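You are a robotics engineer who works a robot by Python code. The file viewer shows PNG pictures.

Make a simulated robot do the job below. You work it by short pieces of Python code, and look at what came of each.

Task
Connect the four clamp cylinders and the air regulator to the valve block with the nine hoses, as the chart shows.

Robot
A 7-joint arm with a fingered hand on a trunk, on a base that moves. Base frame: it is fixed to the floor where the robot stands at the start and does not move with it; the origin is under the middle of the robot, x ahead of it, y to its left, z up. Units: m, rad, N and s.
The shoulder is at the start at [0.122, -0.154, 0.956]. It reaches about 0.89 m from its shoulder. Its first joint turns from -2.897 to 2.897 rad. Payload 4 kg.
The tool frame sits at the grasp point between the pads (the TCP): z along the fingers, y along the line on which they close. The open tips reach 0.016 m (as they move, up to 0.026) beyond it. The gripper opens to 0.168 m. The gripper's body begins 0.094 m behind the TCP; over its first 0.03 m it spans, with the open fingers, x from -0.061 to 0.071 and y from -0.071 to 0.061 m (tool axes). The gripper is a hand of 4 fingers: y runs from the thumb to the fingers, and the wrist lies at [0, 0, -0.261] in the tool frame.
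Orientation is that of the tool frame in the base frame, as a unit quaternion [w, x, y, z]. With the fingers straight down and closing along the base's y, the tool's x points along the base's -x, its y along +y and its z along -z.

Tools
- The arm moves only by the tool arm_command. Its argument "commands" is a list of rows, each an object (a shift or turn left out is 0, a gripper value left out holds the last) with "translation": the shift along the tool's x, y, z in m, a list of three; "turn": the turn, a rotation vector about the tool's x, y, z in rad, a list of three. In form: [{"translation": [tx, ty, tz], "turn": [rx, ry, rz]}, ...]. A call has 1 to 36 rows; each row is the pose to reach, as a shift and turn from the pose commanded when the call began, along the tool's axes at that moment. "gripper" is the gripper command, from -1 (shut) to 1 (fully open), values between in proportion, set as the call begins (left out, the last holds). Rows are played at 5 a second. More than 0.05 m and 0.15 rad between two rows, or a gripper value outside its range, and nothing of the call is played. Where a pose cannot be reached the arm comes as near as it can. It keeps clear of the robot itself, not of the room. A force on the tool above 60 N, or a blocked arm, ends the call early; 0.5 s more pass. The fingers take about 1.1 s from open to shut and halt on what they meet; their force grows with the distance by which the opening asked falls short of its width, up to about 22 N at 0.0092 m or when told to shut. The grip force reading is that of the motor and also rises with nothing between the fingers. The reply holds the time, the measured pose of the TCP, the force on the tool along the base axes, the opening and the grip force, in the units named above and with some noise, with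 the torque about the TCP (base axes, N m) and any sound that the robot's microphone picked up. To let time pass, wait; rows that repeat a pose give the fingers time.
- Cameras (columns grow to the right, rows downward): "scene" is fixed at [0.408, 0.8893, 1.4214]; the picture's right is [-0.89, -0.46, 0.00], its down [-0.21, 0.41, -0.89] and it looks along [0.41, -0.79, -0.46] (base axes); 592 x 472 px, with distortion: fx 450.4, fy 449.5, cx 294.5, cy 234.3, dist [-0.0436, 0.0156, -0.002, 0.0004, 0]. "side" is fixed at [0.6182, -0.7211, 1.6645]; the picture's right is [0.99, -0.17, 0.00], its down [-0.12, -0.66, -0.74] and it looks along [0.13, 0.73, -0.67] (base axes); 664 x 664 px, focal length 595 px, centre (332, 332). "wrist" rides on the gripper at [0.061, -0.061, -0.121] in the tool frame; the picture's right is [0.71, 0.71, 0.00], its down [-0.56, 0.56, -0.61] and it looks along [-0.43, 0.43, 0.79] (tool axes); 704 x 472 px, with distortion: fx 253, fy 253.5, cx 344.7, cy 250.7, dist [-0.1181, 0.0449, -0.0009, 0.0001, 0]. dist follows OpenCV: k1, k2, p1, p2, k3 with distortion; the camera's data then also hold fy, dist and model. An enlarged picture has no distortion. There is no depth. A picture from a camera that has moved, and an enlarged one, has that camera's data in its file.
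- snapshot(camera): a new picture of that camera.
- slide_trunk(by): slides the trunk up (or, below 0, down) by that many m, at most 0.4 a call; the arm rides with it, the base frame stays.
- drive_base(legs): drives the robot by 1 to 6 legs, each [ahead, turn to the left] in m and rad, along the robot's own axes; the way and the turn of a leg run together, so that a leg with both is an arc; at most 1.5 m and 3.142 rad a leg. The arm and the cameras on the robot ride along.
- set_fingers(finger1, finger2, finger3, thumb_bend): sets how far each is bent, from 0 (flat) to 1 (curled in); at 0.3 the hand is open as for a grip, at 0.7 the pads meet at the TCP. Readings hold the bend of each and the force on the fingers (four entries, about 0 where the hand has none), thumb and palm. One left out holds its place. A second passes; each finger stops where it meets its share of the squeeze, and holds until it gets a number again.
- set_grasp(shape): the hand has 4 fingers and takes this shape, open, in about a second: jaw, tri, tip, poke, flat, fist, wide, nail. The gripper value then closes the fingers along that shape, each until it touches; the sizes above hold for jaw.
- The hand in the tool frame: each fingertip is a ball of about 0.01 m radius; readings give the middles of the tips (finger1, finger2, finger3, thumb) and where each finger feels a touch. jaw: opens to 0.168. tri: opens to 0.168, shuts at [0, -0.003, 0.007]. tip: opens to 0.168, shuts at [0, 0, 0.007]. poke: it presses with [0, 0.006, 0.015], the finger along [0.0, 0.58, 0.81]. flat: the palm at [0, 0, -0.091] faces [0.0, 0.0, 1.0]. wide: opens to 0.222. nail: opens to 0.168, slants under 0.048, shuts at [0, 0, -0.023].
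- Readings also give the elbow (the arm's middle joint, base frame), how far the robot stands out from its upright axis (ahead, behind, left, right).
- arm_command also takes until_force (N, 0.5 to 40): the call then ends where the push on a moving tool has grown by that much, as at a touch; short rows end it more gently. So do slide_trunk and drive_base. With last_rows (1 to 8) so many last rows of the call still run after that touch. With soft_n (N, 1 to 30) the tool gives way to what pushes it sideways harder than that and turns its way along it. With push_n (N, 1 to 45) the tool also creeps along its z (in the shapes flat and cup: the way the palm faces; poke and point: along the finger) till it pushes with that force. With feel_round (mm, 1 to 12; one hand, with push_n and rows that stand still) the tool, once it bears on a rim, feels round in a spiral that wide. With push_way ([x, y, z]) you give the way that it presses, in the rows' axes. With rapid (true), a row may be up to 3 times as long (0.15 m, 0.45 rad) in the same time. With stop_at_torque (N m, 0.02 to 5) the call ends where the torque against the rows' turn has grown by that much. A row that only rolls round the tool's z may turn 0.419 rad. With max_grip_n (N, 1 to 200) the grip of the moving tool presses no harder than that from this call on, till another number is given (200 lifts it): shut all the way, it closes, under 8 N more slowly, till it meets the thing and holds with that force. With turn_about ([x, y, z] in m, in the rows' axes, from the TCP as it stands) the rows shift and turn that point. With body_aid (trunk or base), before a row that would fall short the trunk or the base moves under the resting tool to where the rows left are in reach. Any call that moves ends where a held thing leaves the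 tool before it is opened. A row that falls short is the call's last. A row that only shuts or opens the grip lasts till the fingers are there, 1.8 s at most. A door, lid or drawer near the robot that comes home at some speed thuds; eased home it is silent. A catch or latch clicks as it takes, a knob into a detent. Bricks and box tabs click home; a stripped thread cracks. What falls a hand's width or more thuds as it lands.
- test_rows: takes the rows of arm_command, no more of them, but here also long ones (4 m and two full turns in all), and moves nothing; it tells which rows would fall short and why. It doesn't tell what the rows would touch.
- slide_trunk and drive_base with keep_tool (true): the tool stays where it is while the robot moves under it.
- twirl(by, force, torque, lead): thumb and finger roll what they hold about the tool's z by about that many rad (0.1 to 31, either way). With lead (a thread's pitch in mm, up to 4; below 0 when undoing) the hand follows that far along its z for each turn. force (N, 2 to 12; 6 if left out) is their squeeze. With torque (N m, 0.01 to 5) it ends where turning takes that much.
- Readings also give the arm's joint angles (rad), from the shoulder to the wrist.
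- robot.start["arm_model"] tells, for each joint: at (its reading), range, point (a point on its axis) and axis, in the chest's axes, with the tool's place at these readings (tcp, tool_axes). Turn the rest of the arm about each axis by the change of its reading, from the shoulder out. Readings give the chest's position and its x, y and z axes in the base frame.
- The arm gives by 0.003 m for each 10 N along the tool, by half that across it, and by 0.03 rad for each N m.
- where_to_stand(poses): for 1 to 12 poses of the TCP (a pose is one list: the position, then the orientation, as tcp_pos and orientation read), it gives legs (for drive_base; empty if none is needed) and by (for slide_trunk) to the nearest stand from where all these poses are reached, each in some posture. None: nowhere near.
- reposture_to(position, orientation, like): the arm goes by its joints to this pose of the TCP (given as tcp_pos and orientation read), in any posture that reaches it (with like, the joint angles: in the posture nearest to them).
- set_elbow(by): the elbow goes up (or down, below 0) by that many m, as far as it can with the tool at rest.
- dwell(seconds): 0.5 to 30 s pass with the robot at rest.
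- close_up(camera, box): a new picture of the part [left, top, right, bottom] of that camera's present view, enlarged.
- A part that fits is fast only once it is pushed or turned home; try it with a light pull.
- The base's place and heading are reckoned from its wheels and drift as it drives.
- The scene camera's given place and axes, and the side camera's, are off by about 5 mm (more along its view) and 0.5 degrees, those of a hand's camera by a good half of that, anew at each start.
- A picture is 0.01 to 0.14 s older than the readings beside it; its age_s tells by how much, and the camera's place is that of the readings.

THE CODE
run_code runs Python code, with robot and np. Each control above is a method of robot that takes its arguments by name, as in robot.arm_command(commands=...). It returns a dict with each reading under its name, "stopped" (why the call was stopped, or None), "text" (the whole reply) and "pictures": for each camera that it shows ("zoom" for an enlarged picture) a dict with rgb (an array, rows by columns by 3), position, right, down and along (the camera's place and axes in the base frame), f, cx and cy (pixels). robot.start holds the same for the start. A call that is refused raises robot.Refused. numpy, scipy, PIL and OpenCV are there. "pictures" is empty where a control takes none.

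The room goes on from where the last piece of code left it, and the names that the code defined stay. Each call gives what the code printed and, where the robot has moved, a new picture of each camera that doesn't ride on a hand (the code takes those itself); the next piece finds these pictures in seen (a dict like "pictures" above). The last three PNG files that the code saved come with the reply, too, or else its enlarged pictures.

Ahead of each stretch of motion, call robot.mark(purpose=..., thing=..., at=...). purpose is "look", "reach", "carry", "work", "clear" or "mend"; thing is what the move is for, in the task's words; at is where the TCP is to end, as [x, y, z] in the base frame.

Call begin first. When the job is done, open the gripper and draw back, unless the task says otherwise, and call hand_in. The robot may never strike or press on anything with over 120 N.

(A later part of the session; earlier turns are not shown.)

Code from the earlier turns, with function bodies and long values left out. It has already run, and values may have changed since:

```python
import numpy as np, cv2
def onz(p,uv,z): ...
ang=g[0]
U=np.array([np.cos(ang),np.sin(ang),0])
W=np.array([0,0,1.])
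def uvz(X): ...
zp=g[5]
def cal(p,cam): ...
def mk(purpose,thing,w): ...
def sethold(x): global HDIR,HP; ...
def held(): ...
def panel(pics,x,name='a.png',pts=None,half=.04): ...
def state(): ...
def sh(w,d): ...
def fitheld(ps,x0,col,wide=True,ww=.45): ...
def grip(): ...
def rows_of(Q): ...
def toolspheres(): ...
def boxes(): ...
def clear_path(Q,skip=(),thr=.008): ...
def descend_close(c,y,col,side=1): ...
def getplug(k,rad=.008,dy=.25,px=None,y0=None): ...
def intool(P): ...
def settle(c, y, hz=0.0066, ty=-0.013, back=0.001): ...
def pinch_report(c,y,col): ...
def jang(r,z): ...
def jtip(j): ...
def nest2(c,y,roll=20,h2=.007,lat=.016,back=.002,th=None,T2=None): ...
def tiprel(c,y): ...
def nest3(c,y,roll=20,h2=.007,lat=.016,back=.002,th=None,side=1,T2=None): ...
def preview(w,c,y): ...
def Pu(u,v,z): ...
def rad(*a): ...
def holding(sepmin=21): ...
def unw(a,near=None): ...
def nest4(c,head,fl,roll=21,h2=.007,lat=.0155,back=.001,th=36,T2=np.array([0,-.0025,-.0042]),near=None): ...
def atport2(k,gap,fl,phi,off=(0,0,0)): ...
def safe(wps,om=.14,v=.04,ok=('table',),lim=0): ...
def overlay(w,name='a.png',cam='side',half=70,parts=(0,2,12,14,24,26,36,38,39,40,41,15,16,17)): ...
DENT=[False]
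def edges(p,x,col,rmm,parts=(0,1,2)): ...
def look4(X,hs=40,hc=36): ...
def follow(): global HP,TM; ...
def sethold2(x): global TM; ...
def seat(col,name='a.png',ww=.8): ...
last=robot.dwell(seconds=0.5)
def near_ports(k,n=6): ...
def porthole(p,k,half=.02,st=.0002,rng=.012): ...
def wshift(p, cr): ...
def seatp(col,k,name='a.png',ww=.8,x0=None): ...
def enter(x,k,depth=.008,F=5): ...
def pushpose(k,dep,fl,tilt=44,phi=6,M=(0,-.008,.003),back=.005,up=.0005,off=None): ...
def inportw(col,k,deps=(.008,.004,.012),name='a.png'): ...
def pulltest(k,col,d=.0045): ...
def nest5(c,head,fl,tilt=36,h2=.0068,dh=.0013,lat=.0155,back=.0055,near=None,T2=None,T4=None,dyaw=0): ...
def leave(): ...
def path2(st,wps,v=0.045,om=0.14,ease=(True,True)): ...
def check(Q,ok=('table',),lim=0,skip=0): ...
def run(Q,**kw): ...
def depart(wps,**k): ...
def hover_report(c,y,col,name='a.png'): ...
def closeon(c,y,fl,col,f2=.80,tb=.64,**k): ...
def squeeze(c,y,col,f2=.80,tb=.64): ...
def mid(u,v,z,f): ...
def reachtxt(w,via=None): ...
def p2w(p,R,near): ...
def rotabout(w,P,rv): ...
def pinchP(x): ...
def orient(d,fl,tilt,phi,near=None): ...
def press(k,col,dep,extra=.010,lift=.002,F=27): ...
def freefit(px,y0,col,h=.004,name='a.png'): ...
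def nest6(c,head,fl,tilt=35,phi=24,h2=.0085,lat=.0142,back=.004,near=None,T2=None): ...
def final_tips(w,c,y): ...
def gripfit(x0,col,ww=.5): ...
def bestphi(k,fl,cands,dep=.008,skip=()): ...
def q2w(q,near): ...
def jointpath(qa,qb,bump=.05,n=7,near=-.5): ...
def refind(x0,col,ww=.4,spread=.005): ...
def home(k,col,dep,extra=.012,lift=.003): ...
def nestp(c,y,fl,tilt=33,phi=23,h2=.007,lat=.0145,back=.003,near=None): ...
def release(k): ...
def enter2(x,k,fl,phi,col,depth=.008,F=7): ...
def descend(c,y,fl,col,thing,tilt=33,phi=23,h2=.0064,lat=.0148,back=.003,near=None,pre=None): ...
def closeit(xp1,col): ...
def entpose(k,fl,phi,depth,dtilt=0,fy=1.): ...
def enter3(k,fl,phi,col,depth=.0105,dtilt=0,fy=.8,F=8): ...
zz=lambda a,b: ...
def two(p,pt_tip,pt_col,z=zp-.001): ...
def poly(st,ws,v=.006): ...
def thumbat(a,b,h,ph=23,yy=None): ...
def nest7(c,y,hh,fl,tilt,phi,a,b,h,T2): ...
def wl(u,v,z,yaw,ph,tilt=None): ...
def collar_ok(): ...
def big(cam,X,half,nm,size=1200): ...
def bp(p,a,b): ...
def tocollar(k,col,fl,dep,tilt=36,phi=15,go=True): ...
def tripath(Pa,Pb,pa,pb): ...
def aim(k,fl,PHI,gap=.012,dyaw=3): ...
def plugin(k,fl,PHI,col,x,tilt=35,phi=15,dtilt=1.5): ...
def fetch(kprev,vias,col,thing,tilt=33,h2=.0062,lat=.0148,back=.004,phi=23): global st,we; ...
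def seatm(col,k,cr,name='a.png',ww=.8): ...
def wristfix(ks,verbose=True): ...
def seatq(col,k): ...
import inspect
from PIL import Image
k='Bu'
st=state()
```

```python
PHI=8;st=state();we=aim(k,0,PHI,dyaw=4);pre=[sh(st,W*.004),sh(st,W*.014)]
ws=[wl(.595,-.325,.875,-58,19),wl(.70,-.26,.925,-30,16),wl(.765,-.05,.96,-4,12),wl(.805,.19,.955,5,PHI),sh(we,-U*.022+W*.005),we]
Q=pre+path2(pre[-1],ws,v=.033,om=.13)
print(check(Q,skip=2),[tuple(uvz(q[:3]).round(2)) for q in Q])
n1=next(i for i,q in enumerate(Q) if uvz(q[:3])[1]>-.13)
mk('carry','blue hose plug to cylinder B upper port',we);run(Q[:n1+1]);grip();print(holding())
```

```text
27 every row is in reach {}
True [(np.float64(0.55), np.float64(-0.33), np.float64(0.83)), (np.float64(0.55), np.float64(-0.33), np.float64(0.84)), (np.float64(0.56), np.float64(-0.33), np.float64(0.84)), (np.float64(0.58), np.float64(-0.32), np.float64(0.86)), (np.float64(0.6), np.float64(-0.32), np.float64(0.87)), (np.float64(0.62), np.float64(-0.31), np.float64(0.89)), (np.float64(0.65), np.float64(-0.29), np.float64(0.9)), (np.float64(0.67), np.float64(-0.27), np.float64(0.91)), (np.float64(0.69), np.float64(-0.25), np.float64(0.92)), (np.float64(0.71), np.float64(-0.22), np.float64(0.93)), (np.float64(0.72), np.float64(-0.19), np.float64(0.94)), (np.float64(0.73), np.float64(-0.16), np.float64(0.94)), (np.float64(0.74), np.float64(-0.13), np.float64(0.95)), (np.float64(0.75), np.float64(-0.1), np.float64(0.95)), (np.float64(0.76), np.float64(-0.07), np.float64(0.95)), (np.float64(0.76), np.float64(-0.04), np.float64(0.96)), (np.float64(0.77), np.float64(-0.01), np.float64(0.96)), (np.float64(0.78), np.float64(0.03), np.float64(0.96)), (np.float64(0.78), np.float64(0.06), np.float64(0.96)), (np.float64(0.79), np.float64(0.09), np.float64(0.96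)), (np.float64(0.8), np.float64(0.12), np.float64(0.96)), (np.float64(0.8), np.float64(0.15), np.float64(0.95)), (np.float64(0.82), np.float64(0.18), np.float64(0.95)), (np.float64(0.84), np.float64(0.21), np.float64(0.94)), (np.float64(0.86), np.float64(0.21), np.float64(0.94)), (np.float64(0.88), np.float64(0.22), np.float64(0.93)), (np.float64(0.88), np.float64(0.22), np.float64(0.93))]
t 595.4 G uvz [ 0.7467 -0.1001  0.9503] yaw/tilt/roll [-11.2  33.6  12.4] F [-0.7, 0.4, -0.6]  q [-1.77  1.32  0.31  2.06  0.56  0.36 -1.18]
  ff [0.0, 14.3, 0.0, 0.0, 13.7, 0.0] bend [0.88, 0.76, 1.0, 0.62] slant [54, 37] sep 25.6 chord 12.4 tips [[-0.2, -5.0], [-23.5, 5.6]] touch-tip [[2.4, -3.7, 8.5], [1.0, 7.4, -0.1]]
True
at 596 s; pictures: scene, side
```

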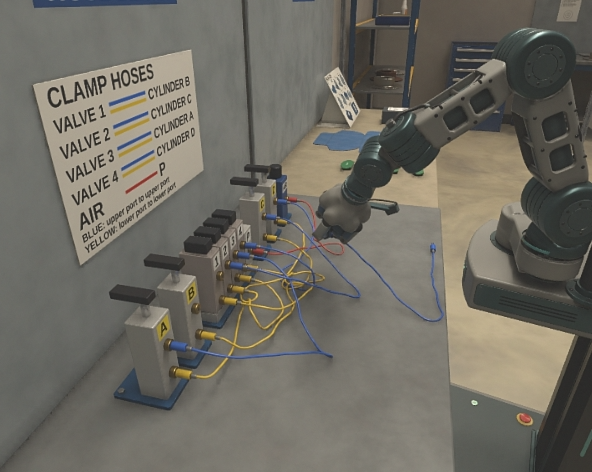

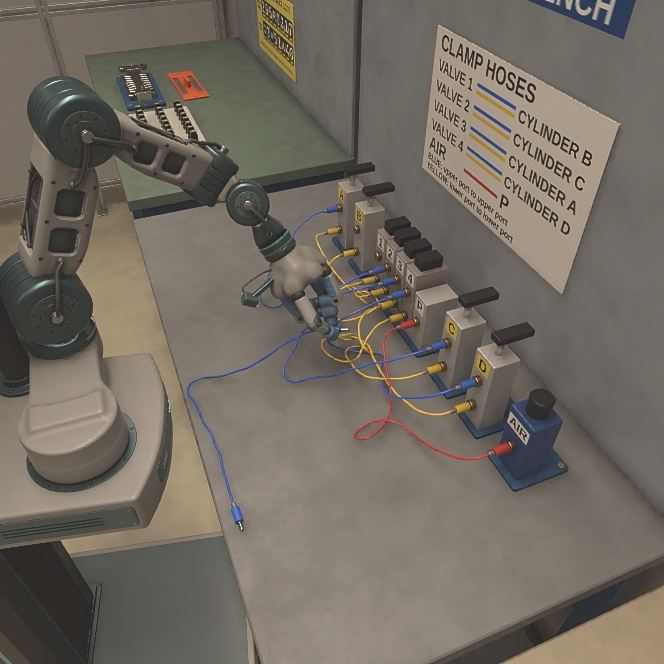

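```python
pw=robot.snapshot(camera='wrist')['pictures']['wrist'];Image.fromarray(pw['rgb']).resize((1408,944),Image.LANCZOS).save('a.png')
```

```text
at 596 s; pictures: a.png
```

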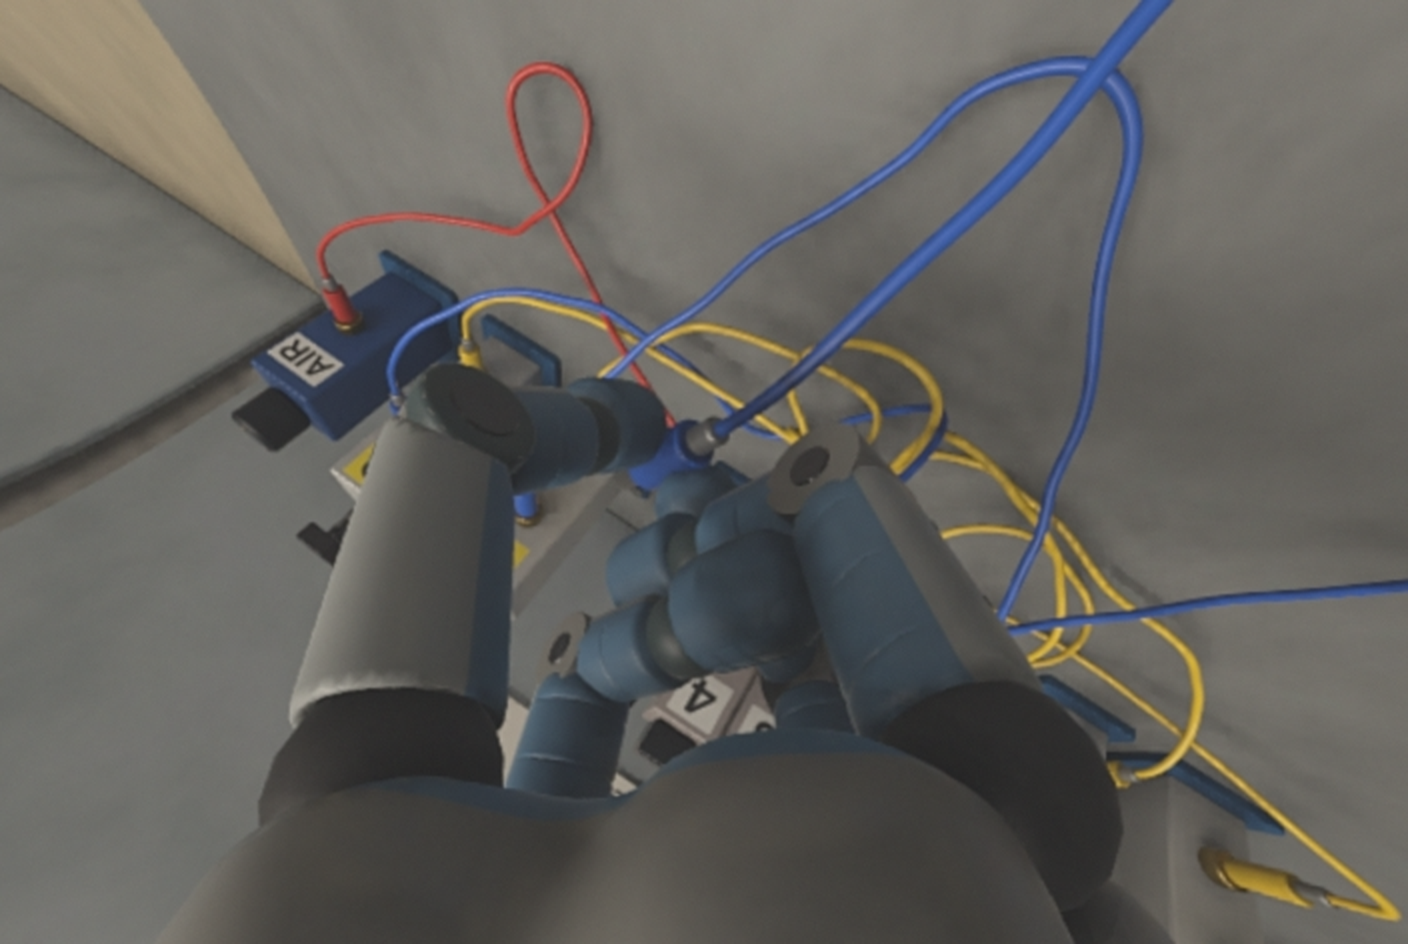

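```python
HP0,HD0=HP.copy(),HDIR.copy()
follow();x0=held();ps=look4(x0[:3]);DENT[0]=True;x,n=fitheld(ps,x0,'B',ww=.8);DENT[0]=False
print(n,uvz(x[:3]-x0[:3])*1e3,np.degrees(x[3:]-x0[3:]).round(1),tiprel(x[:3],x[3]));panel(ps,x,'a.png')
```

```text
[14, 2, 62] [0.6213 0.7621 0.5205] [-9.7  3.8] [[-4.4, 10.1, 8.0], [-1.0, -14.8, 3.0]]
at 596 s; pictures: a.png
```

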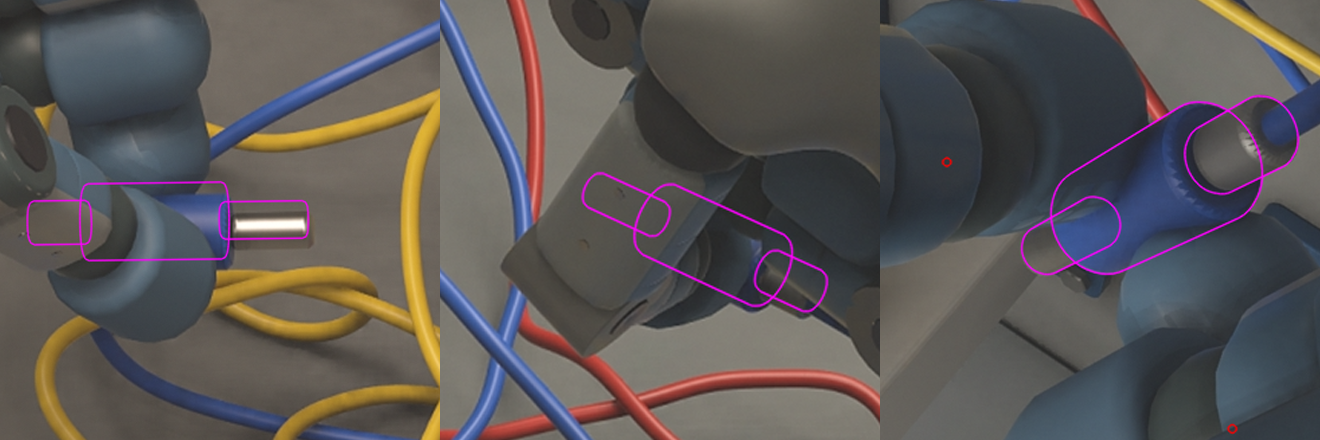

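```python
cr=wristfix(near_ports('4u',10));print(cr)
e=cr[3:];ps=look4(x0[:3]);ps[2]=wshift(ps[2],cr)
for p in ps:p['_sph']=(p['_sph'][0]+e,p['_sph'][1])
DENT[0]=True;res=[]
for dz in (0,-.002,-.004):
  for dy in (0,-.12):
    xx=x0.copy();xx[:3]+=e+W*dz;xx[3]+=dy;x,n=fitheld(ps,xx,'B',ww=.8);res.append((sum(n),n,x));print(n,(uvz(x[:3]-e-x0[:3])*1e3).round(1),np.degrees(x[3:]-x0[3:]).round(1))
DENT[0]=False
x=max(res,key=lambda t:t[0])[2];panel(ps,x,'a.png');print(tiprel(x[:3]-e,x[3]))
```

```text
ports [] resid [] hand error uvz [0. 0. 0.] deg [0. 0. 0.]
[ 0.      0.      0.     -0.0003 -0.0001 -0.0012]
[40, 9, 50] [0.9 0.4 0.2] [-11.   3.]
[41, 8, 50] [0.9 0.4 0.2] [-11.   3.]
[41, 9, 49] [0.9 0.4 0.2] [-11.    2.9]
[40, 9, 50] [0.9 0.4 0.2] [-11.   3.]
[41, 8, 50] [1.1 0.4 0.1] [-10.6   2.8]
[42, 9, 51] [1.  0.4 0.1] [-10.9   2.9]
[[-5.1, 10.1, 8.4], [-1.2, -14.7, 3.4]]
at 596 s; pictures: a.png
```

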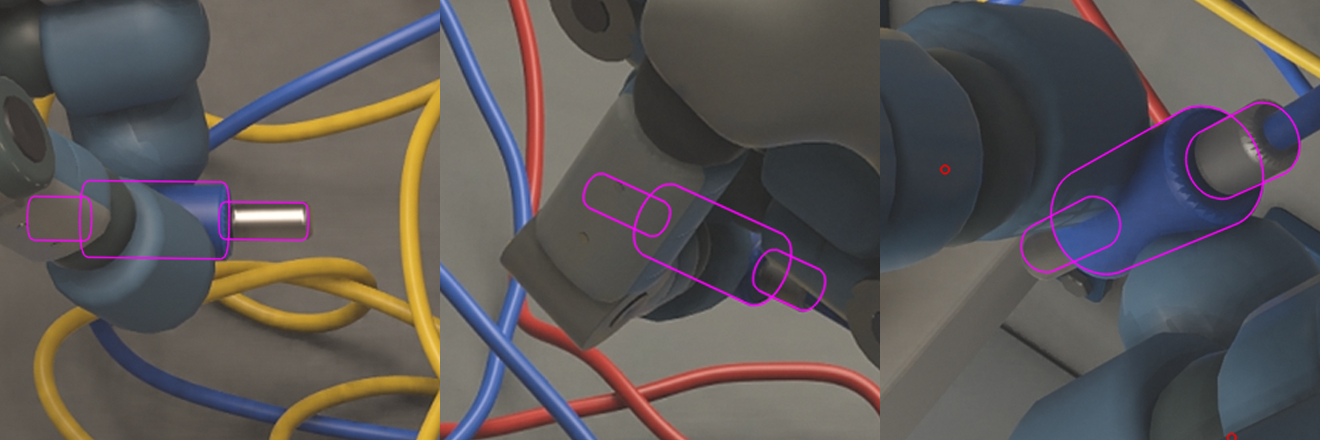

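```python
sethold2(np.r_[x[:3]-e,x[3:]])
st=state();we=aim(k,0,PHI,gap=.014,dyaw=-3);print(uvz(we[:3]),np.degrees(we[3:]).round(1))
ws=[wl(.775,.02,.958,3,11),wl(.81,.185,.955,10,PHI),sh(we,-U*.022+W*.005),we]
Q=path2(st,ws,v=.03,om=.12)
print(reachtxt(atport2(k,-.02,0,PHI),ws))
if check(Q):
    mk('carry','blue hose plug to cylinder B upper port',we);run(Q);grip()
    if holding(): ps,x=seatq('B',k)
```

```text
[0.8797 0.2114 0.93  ] [10.9 29.8  8.  -0.  -0. ]
every row is in reach
15 every row is in reach {}
t 598.9 G uvz [0.8816 0.2126 0.9285] yaw/tilt/roll [11.1 29.5  7.9] F [0.0, 0.6, 0.8]  q [-1.5   0.57  0.88  1.12  0.61  0.73 -1.32]
  ff [0.1, 14.2, 0.0, 0.0, 13.2, 0.1] bend [0.88, 0.76, 1.0, 0.62] slant [53, 37] sep 25.6 chord 13.4 tips [[0.1, -4.2], [-23.5, 5.6]] touch-tip [[2.7, -3.2, 7.9], [0.5, 7.2, -0.2]]
ports ['Bu', '1u'] resid [0. 0.] hand error uvz [ 0.3 -1.3 -0.5] deg [ 0.03  0.   -0.02]
[21, 21, 53] depth/left/up [-11.7  -1.2  -3.4] yaw/pitch [-1.4  1.2]
at 599 s; pictures: scene, side, a.png
```

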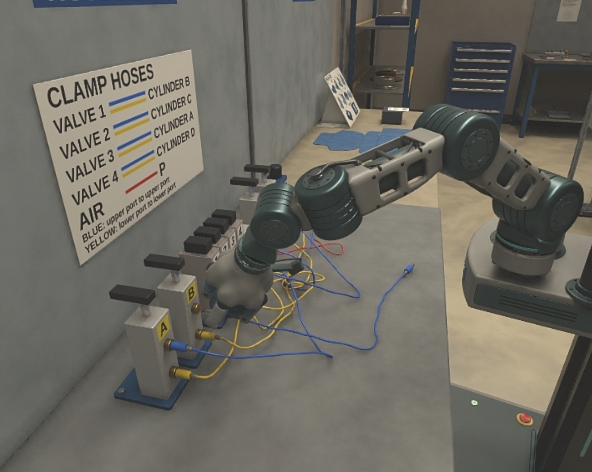

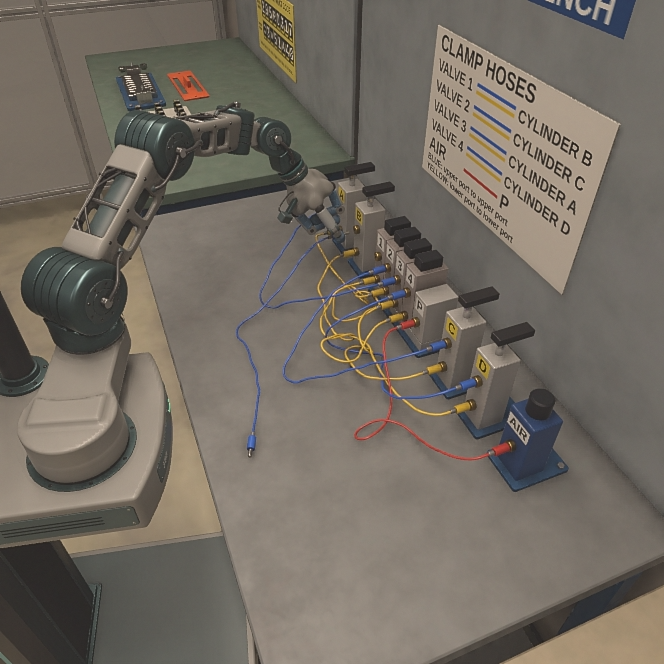

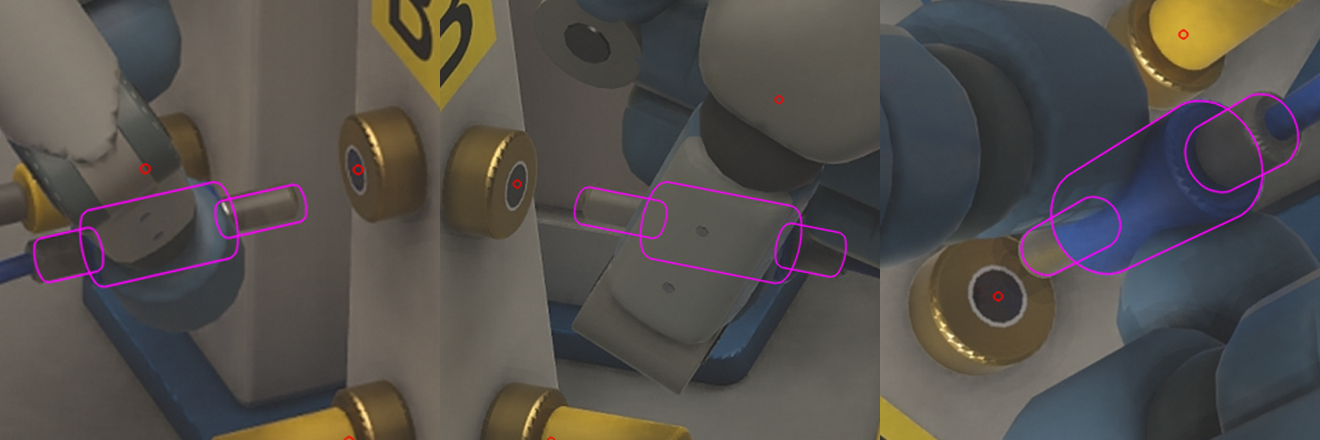

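```python
ok=plugin(k,0,PHI,'B',x,tilt=35,phi=PHI);print(ok)
```

```text
7 every row is in reach {'B': (6.1, 6, 26), 'port Bu': (7.5, 6, 36)}
t 600.9 G uvz [0.895  0.2129 0.933 ] yaw/tilt/roll [11.9 29.9  8.1] F [-0.1, -0.9, 0.5]  q [-1.45  0.52  0.91  1.06  0.62  0.75 -1.35]
  >> ["stopped in row 7: the force on the tool changed by as much as was asked; the commanded pose now lies on the row's line, as far along as the tool got"]
  ff [0.0, 0.0, 0.1, 0.1, 0.0, 0.1] bend [0.88, 0.78, 1.0, 0.64] slant [55, 42] sep 15.4 chord None tips [[-4.0, -6.2], [-16.5, 2.8]] touch-tip [None, None]
[-0.3 -0.9  0.5]
ports ['1u'] resid [0.] hand error uvz [ 0.2  0.8 -0.5] deg [0.01 0.   0.01]
[18, 14, 0] depth/left/up [ 3.6  0.3 -0.8] yaw/pitch [3.3 0.8]
SHALLOW
False
at 601 s; pictures: scene, side, a.png
```

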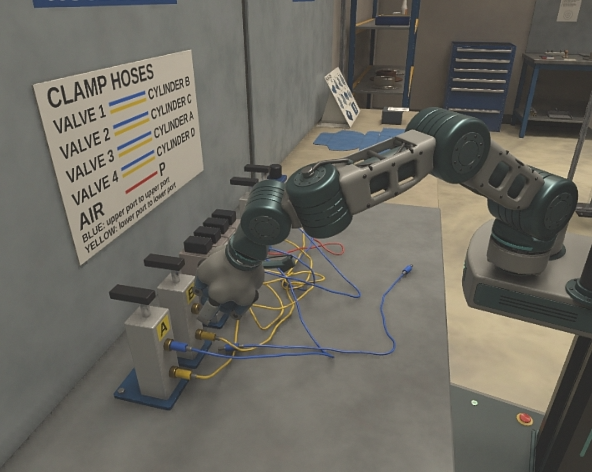

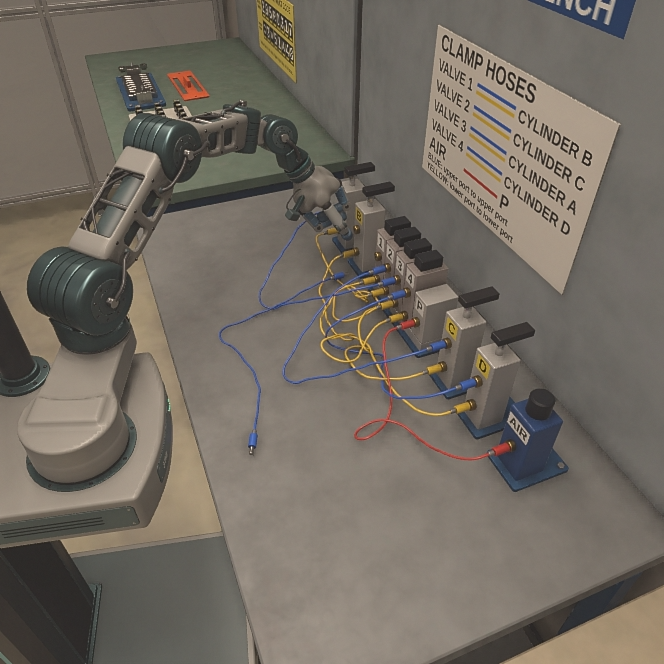

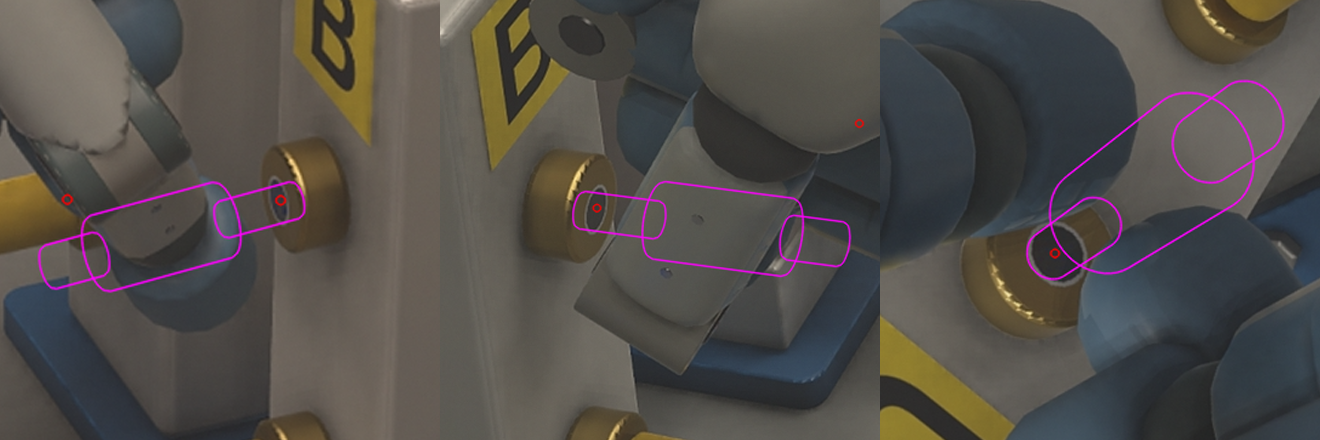

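```python
print(last['text'][:600])
pS=cal(robot.snapshot(camera='side')['pictures']['side'],'side')
X=onz(pS,(338,276),zp);print(uvz(X))
big('side',X,60,'s.png');big('scene',X,60,'c.png')
pw=robot.snapshot(camera='wrist')['pictures']['wrist'];Image.fromarray(pw['rgb']).resize((1408,944),Image.LANCZOS).save('a.png')
```

```text
time: 600.9
tcp_pos: [0.8278, 0.3941, 0.939]
orientation: [0.263, -0.082, 0.96, -0.041]
ft_force: [-0.1, -0.9, 0.5]
moment: [0.01, -0.01, 0.02]
grip_width: 0.0232
finger_force: 0.0
shape: fingers
bend: [0.88, 0.78, 1.0, 0.64]
finger forces: [0.0, 0.0, 0.1, 0.1, 0.0, 0.1]
fingertips: [[-0.0164, -0.0005, -0.0257], [0.0005, -0.004, -0.0062], [0.0231, -0.0004, -0.0543], [-0.0003, -0.0165, 0.0028]]
joint angles: [-1.447, 0.522, 0.909, 1.061, 0.618, 0.747, -1.354]
elbow: [0.5009, 0.2195, 1.2344]
joints allow a turn about the tool's z of: [4.887, -1.745]
trunk travel left (down, up): [-0.587, 0.003]

[0.8739 0.1869 0.8267]
at 601 s; pictures: s.png, c.png, a.png
```

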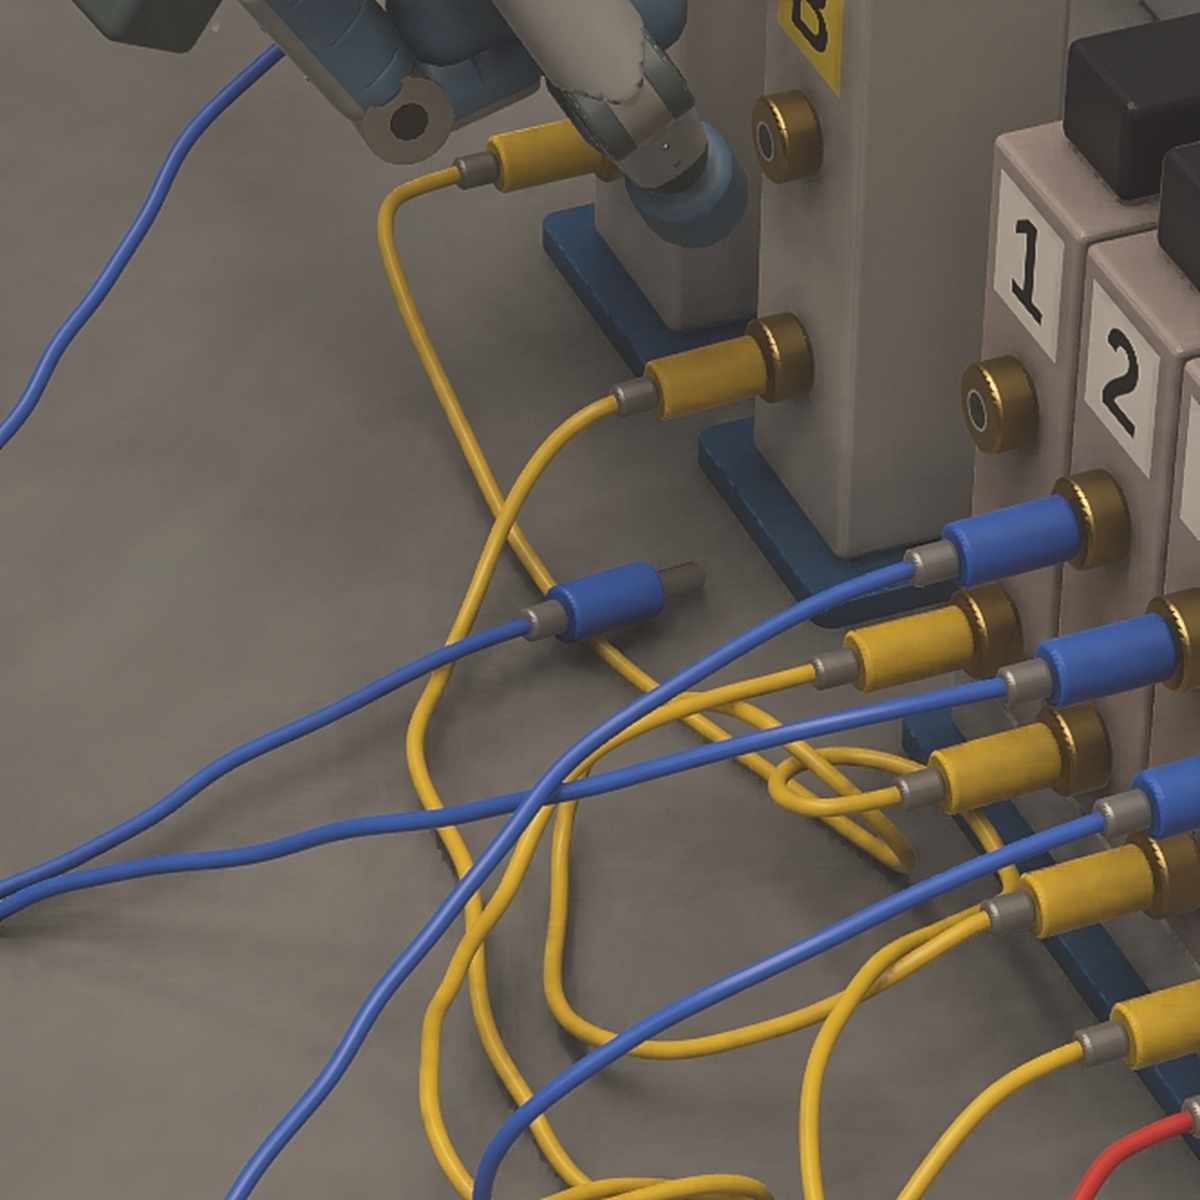

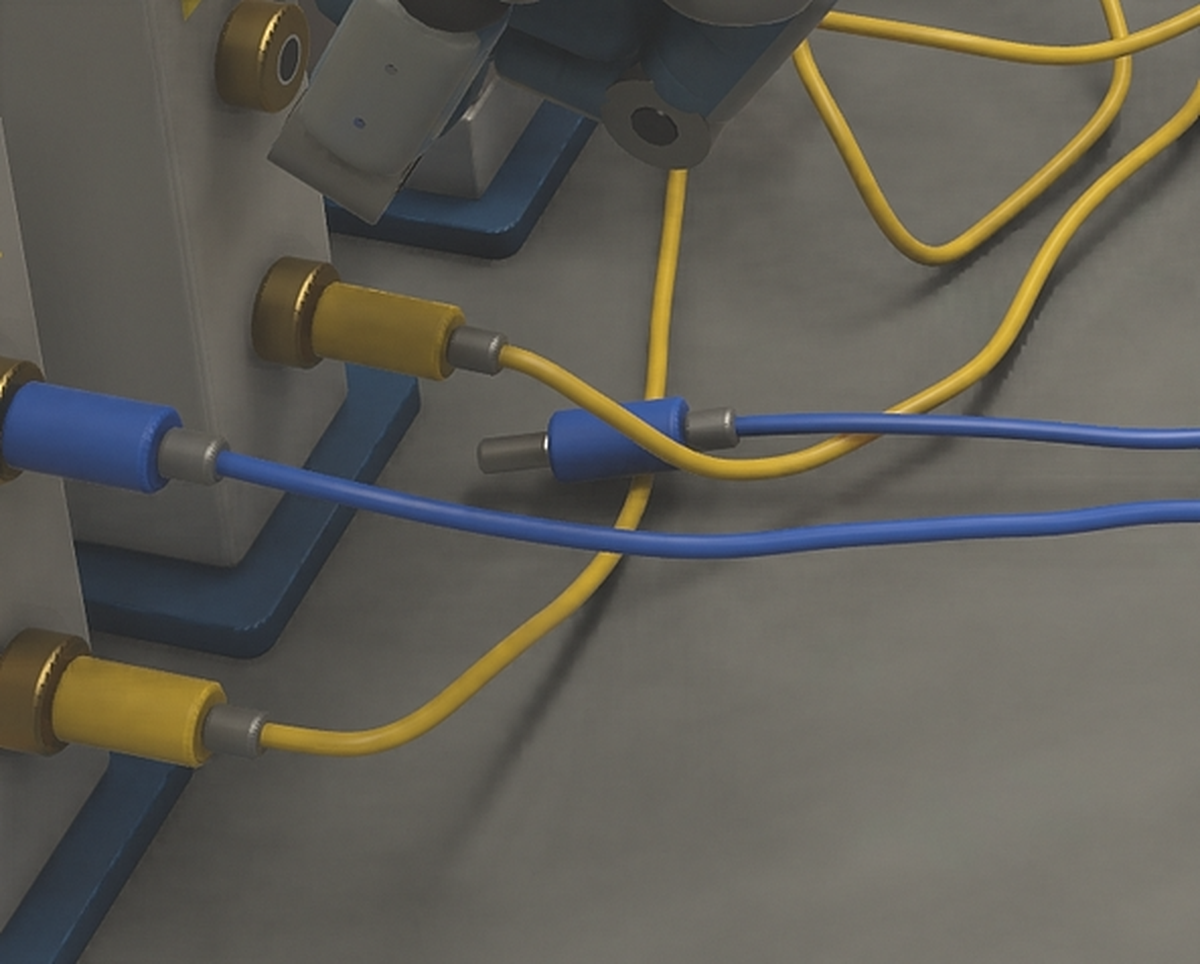

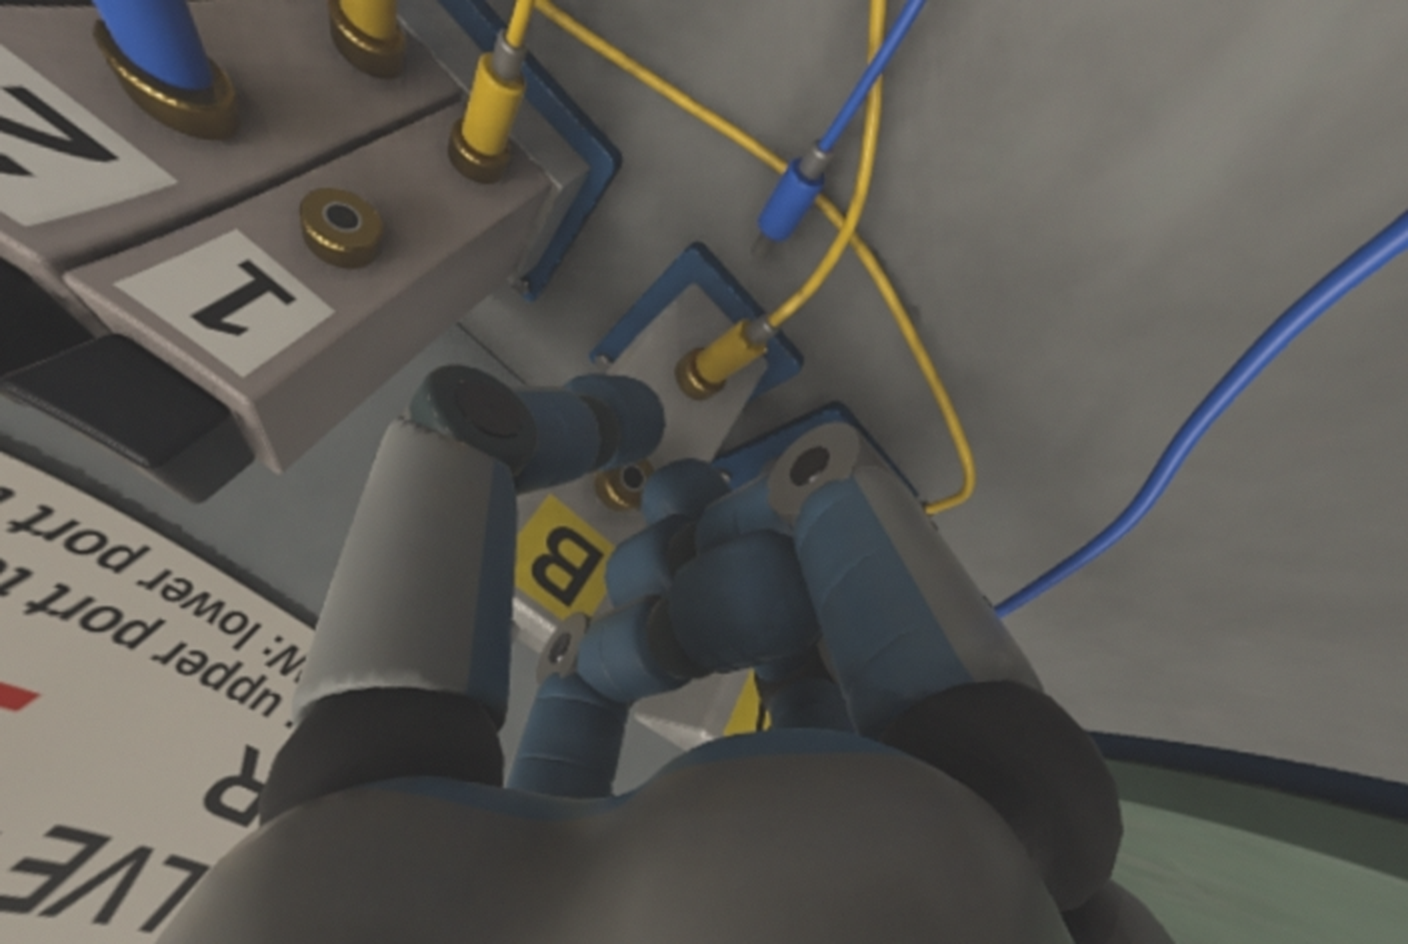

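```python
pA=big('side',X,60,'s.png');pB=big('scene',X,60,'c.png')
xp=freefit((338,276),-8,'B',.005,'c.png')
```

```text
[0.8723 0.1805 0.8313] [26.4 -8.5] [82, 100] over bench 4.6
at 601 s; pictures: s.png, c.png, c.png
```

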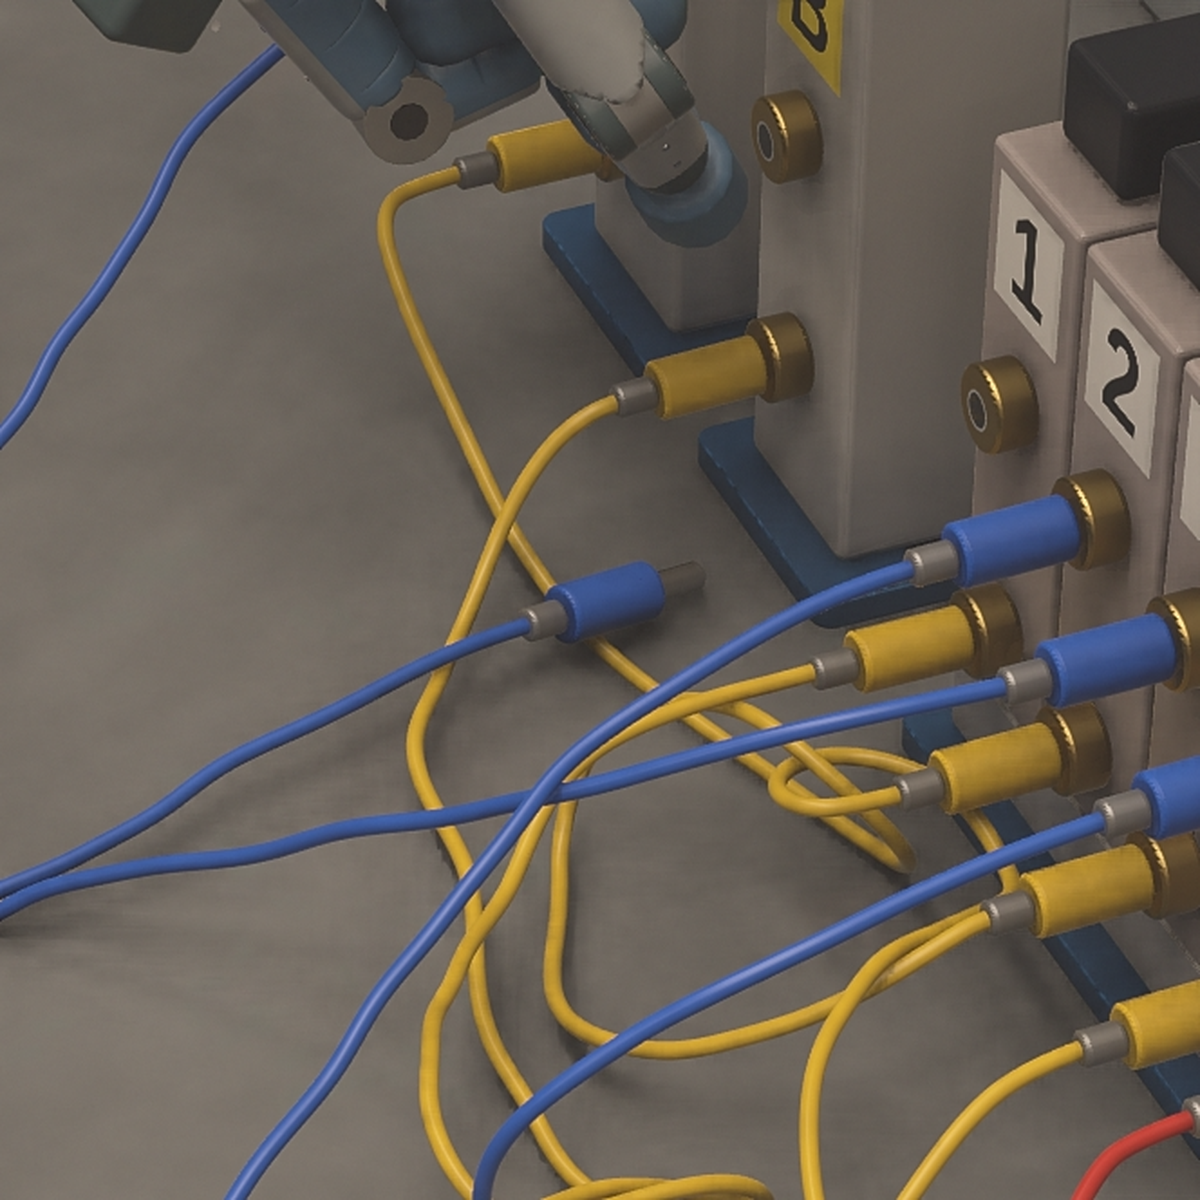

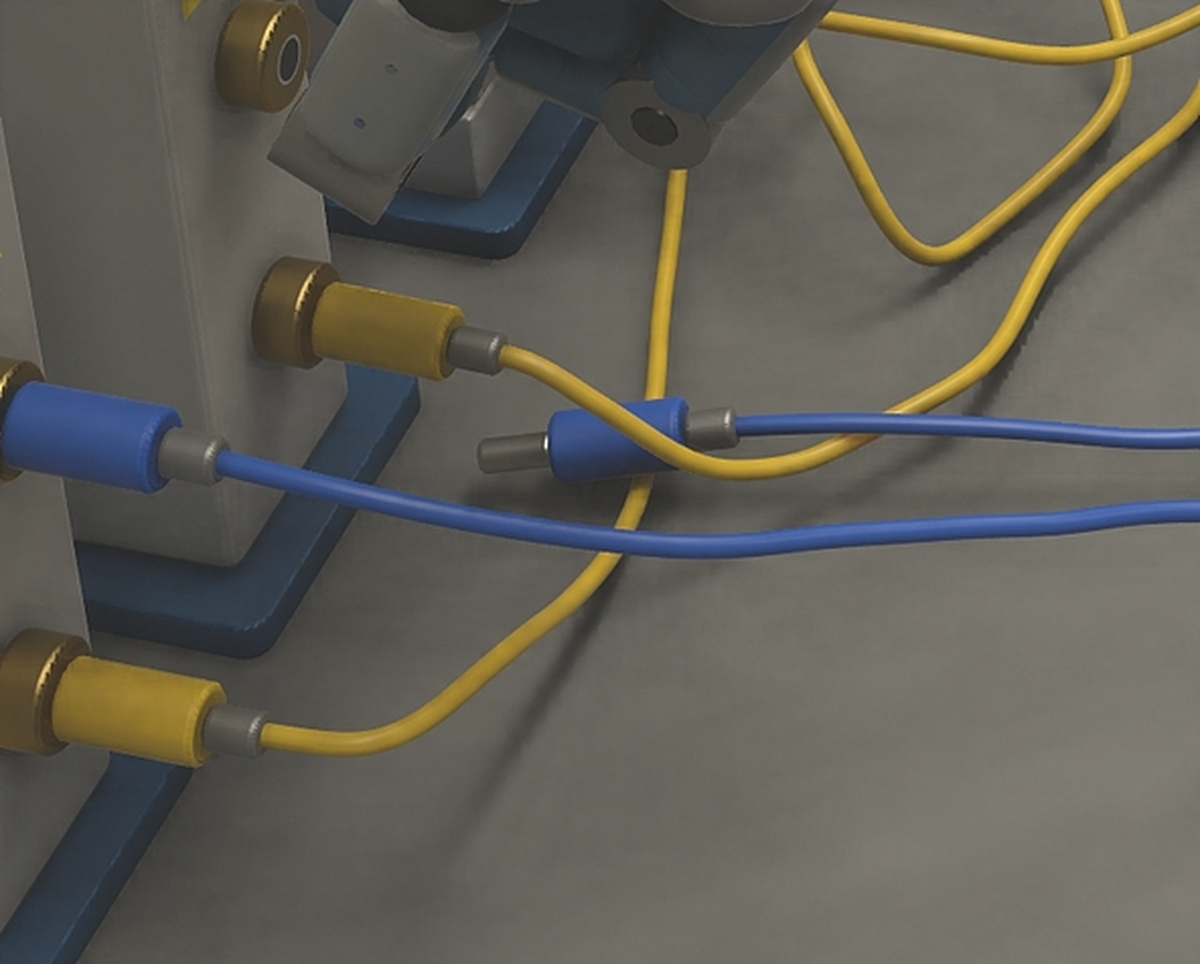

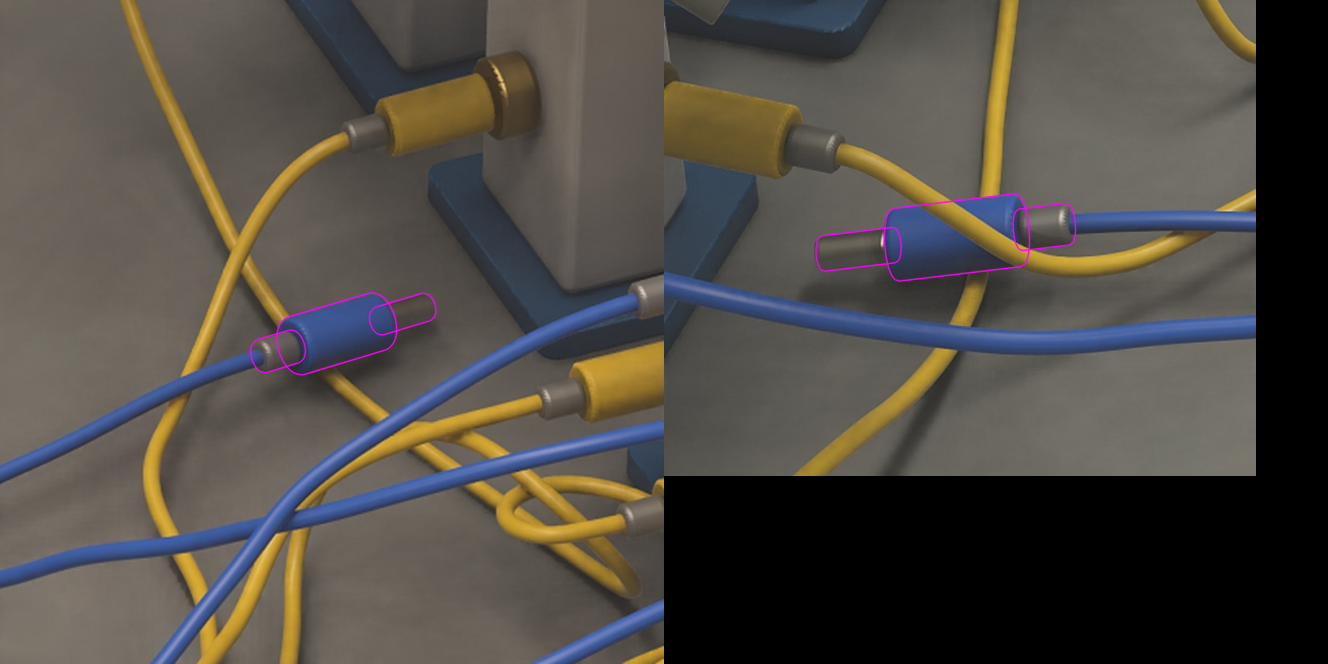

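```python
X2=Pu(.76,.17,.84);pA=big('side',X2,95,'s.png');pB=big('scene',X2,100,'c.png');print(np.degrees(ang))
```

```text
11.968924071487388
at 601 s; pictures: s.png, c.png
```

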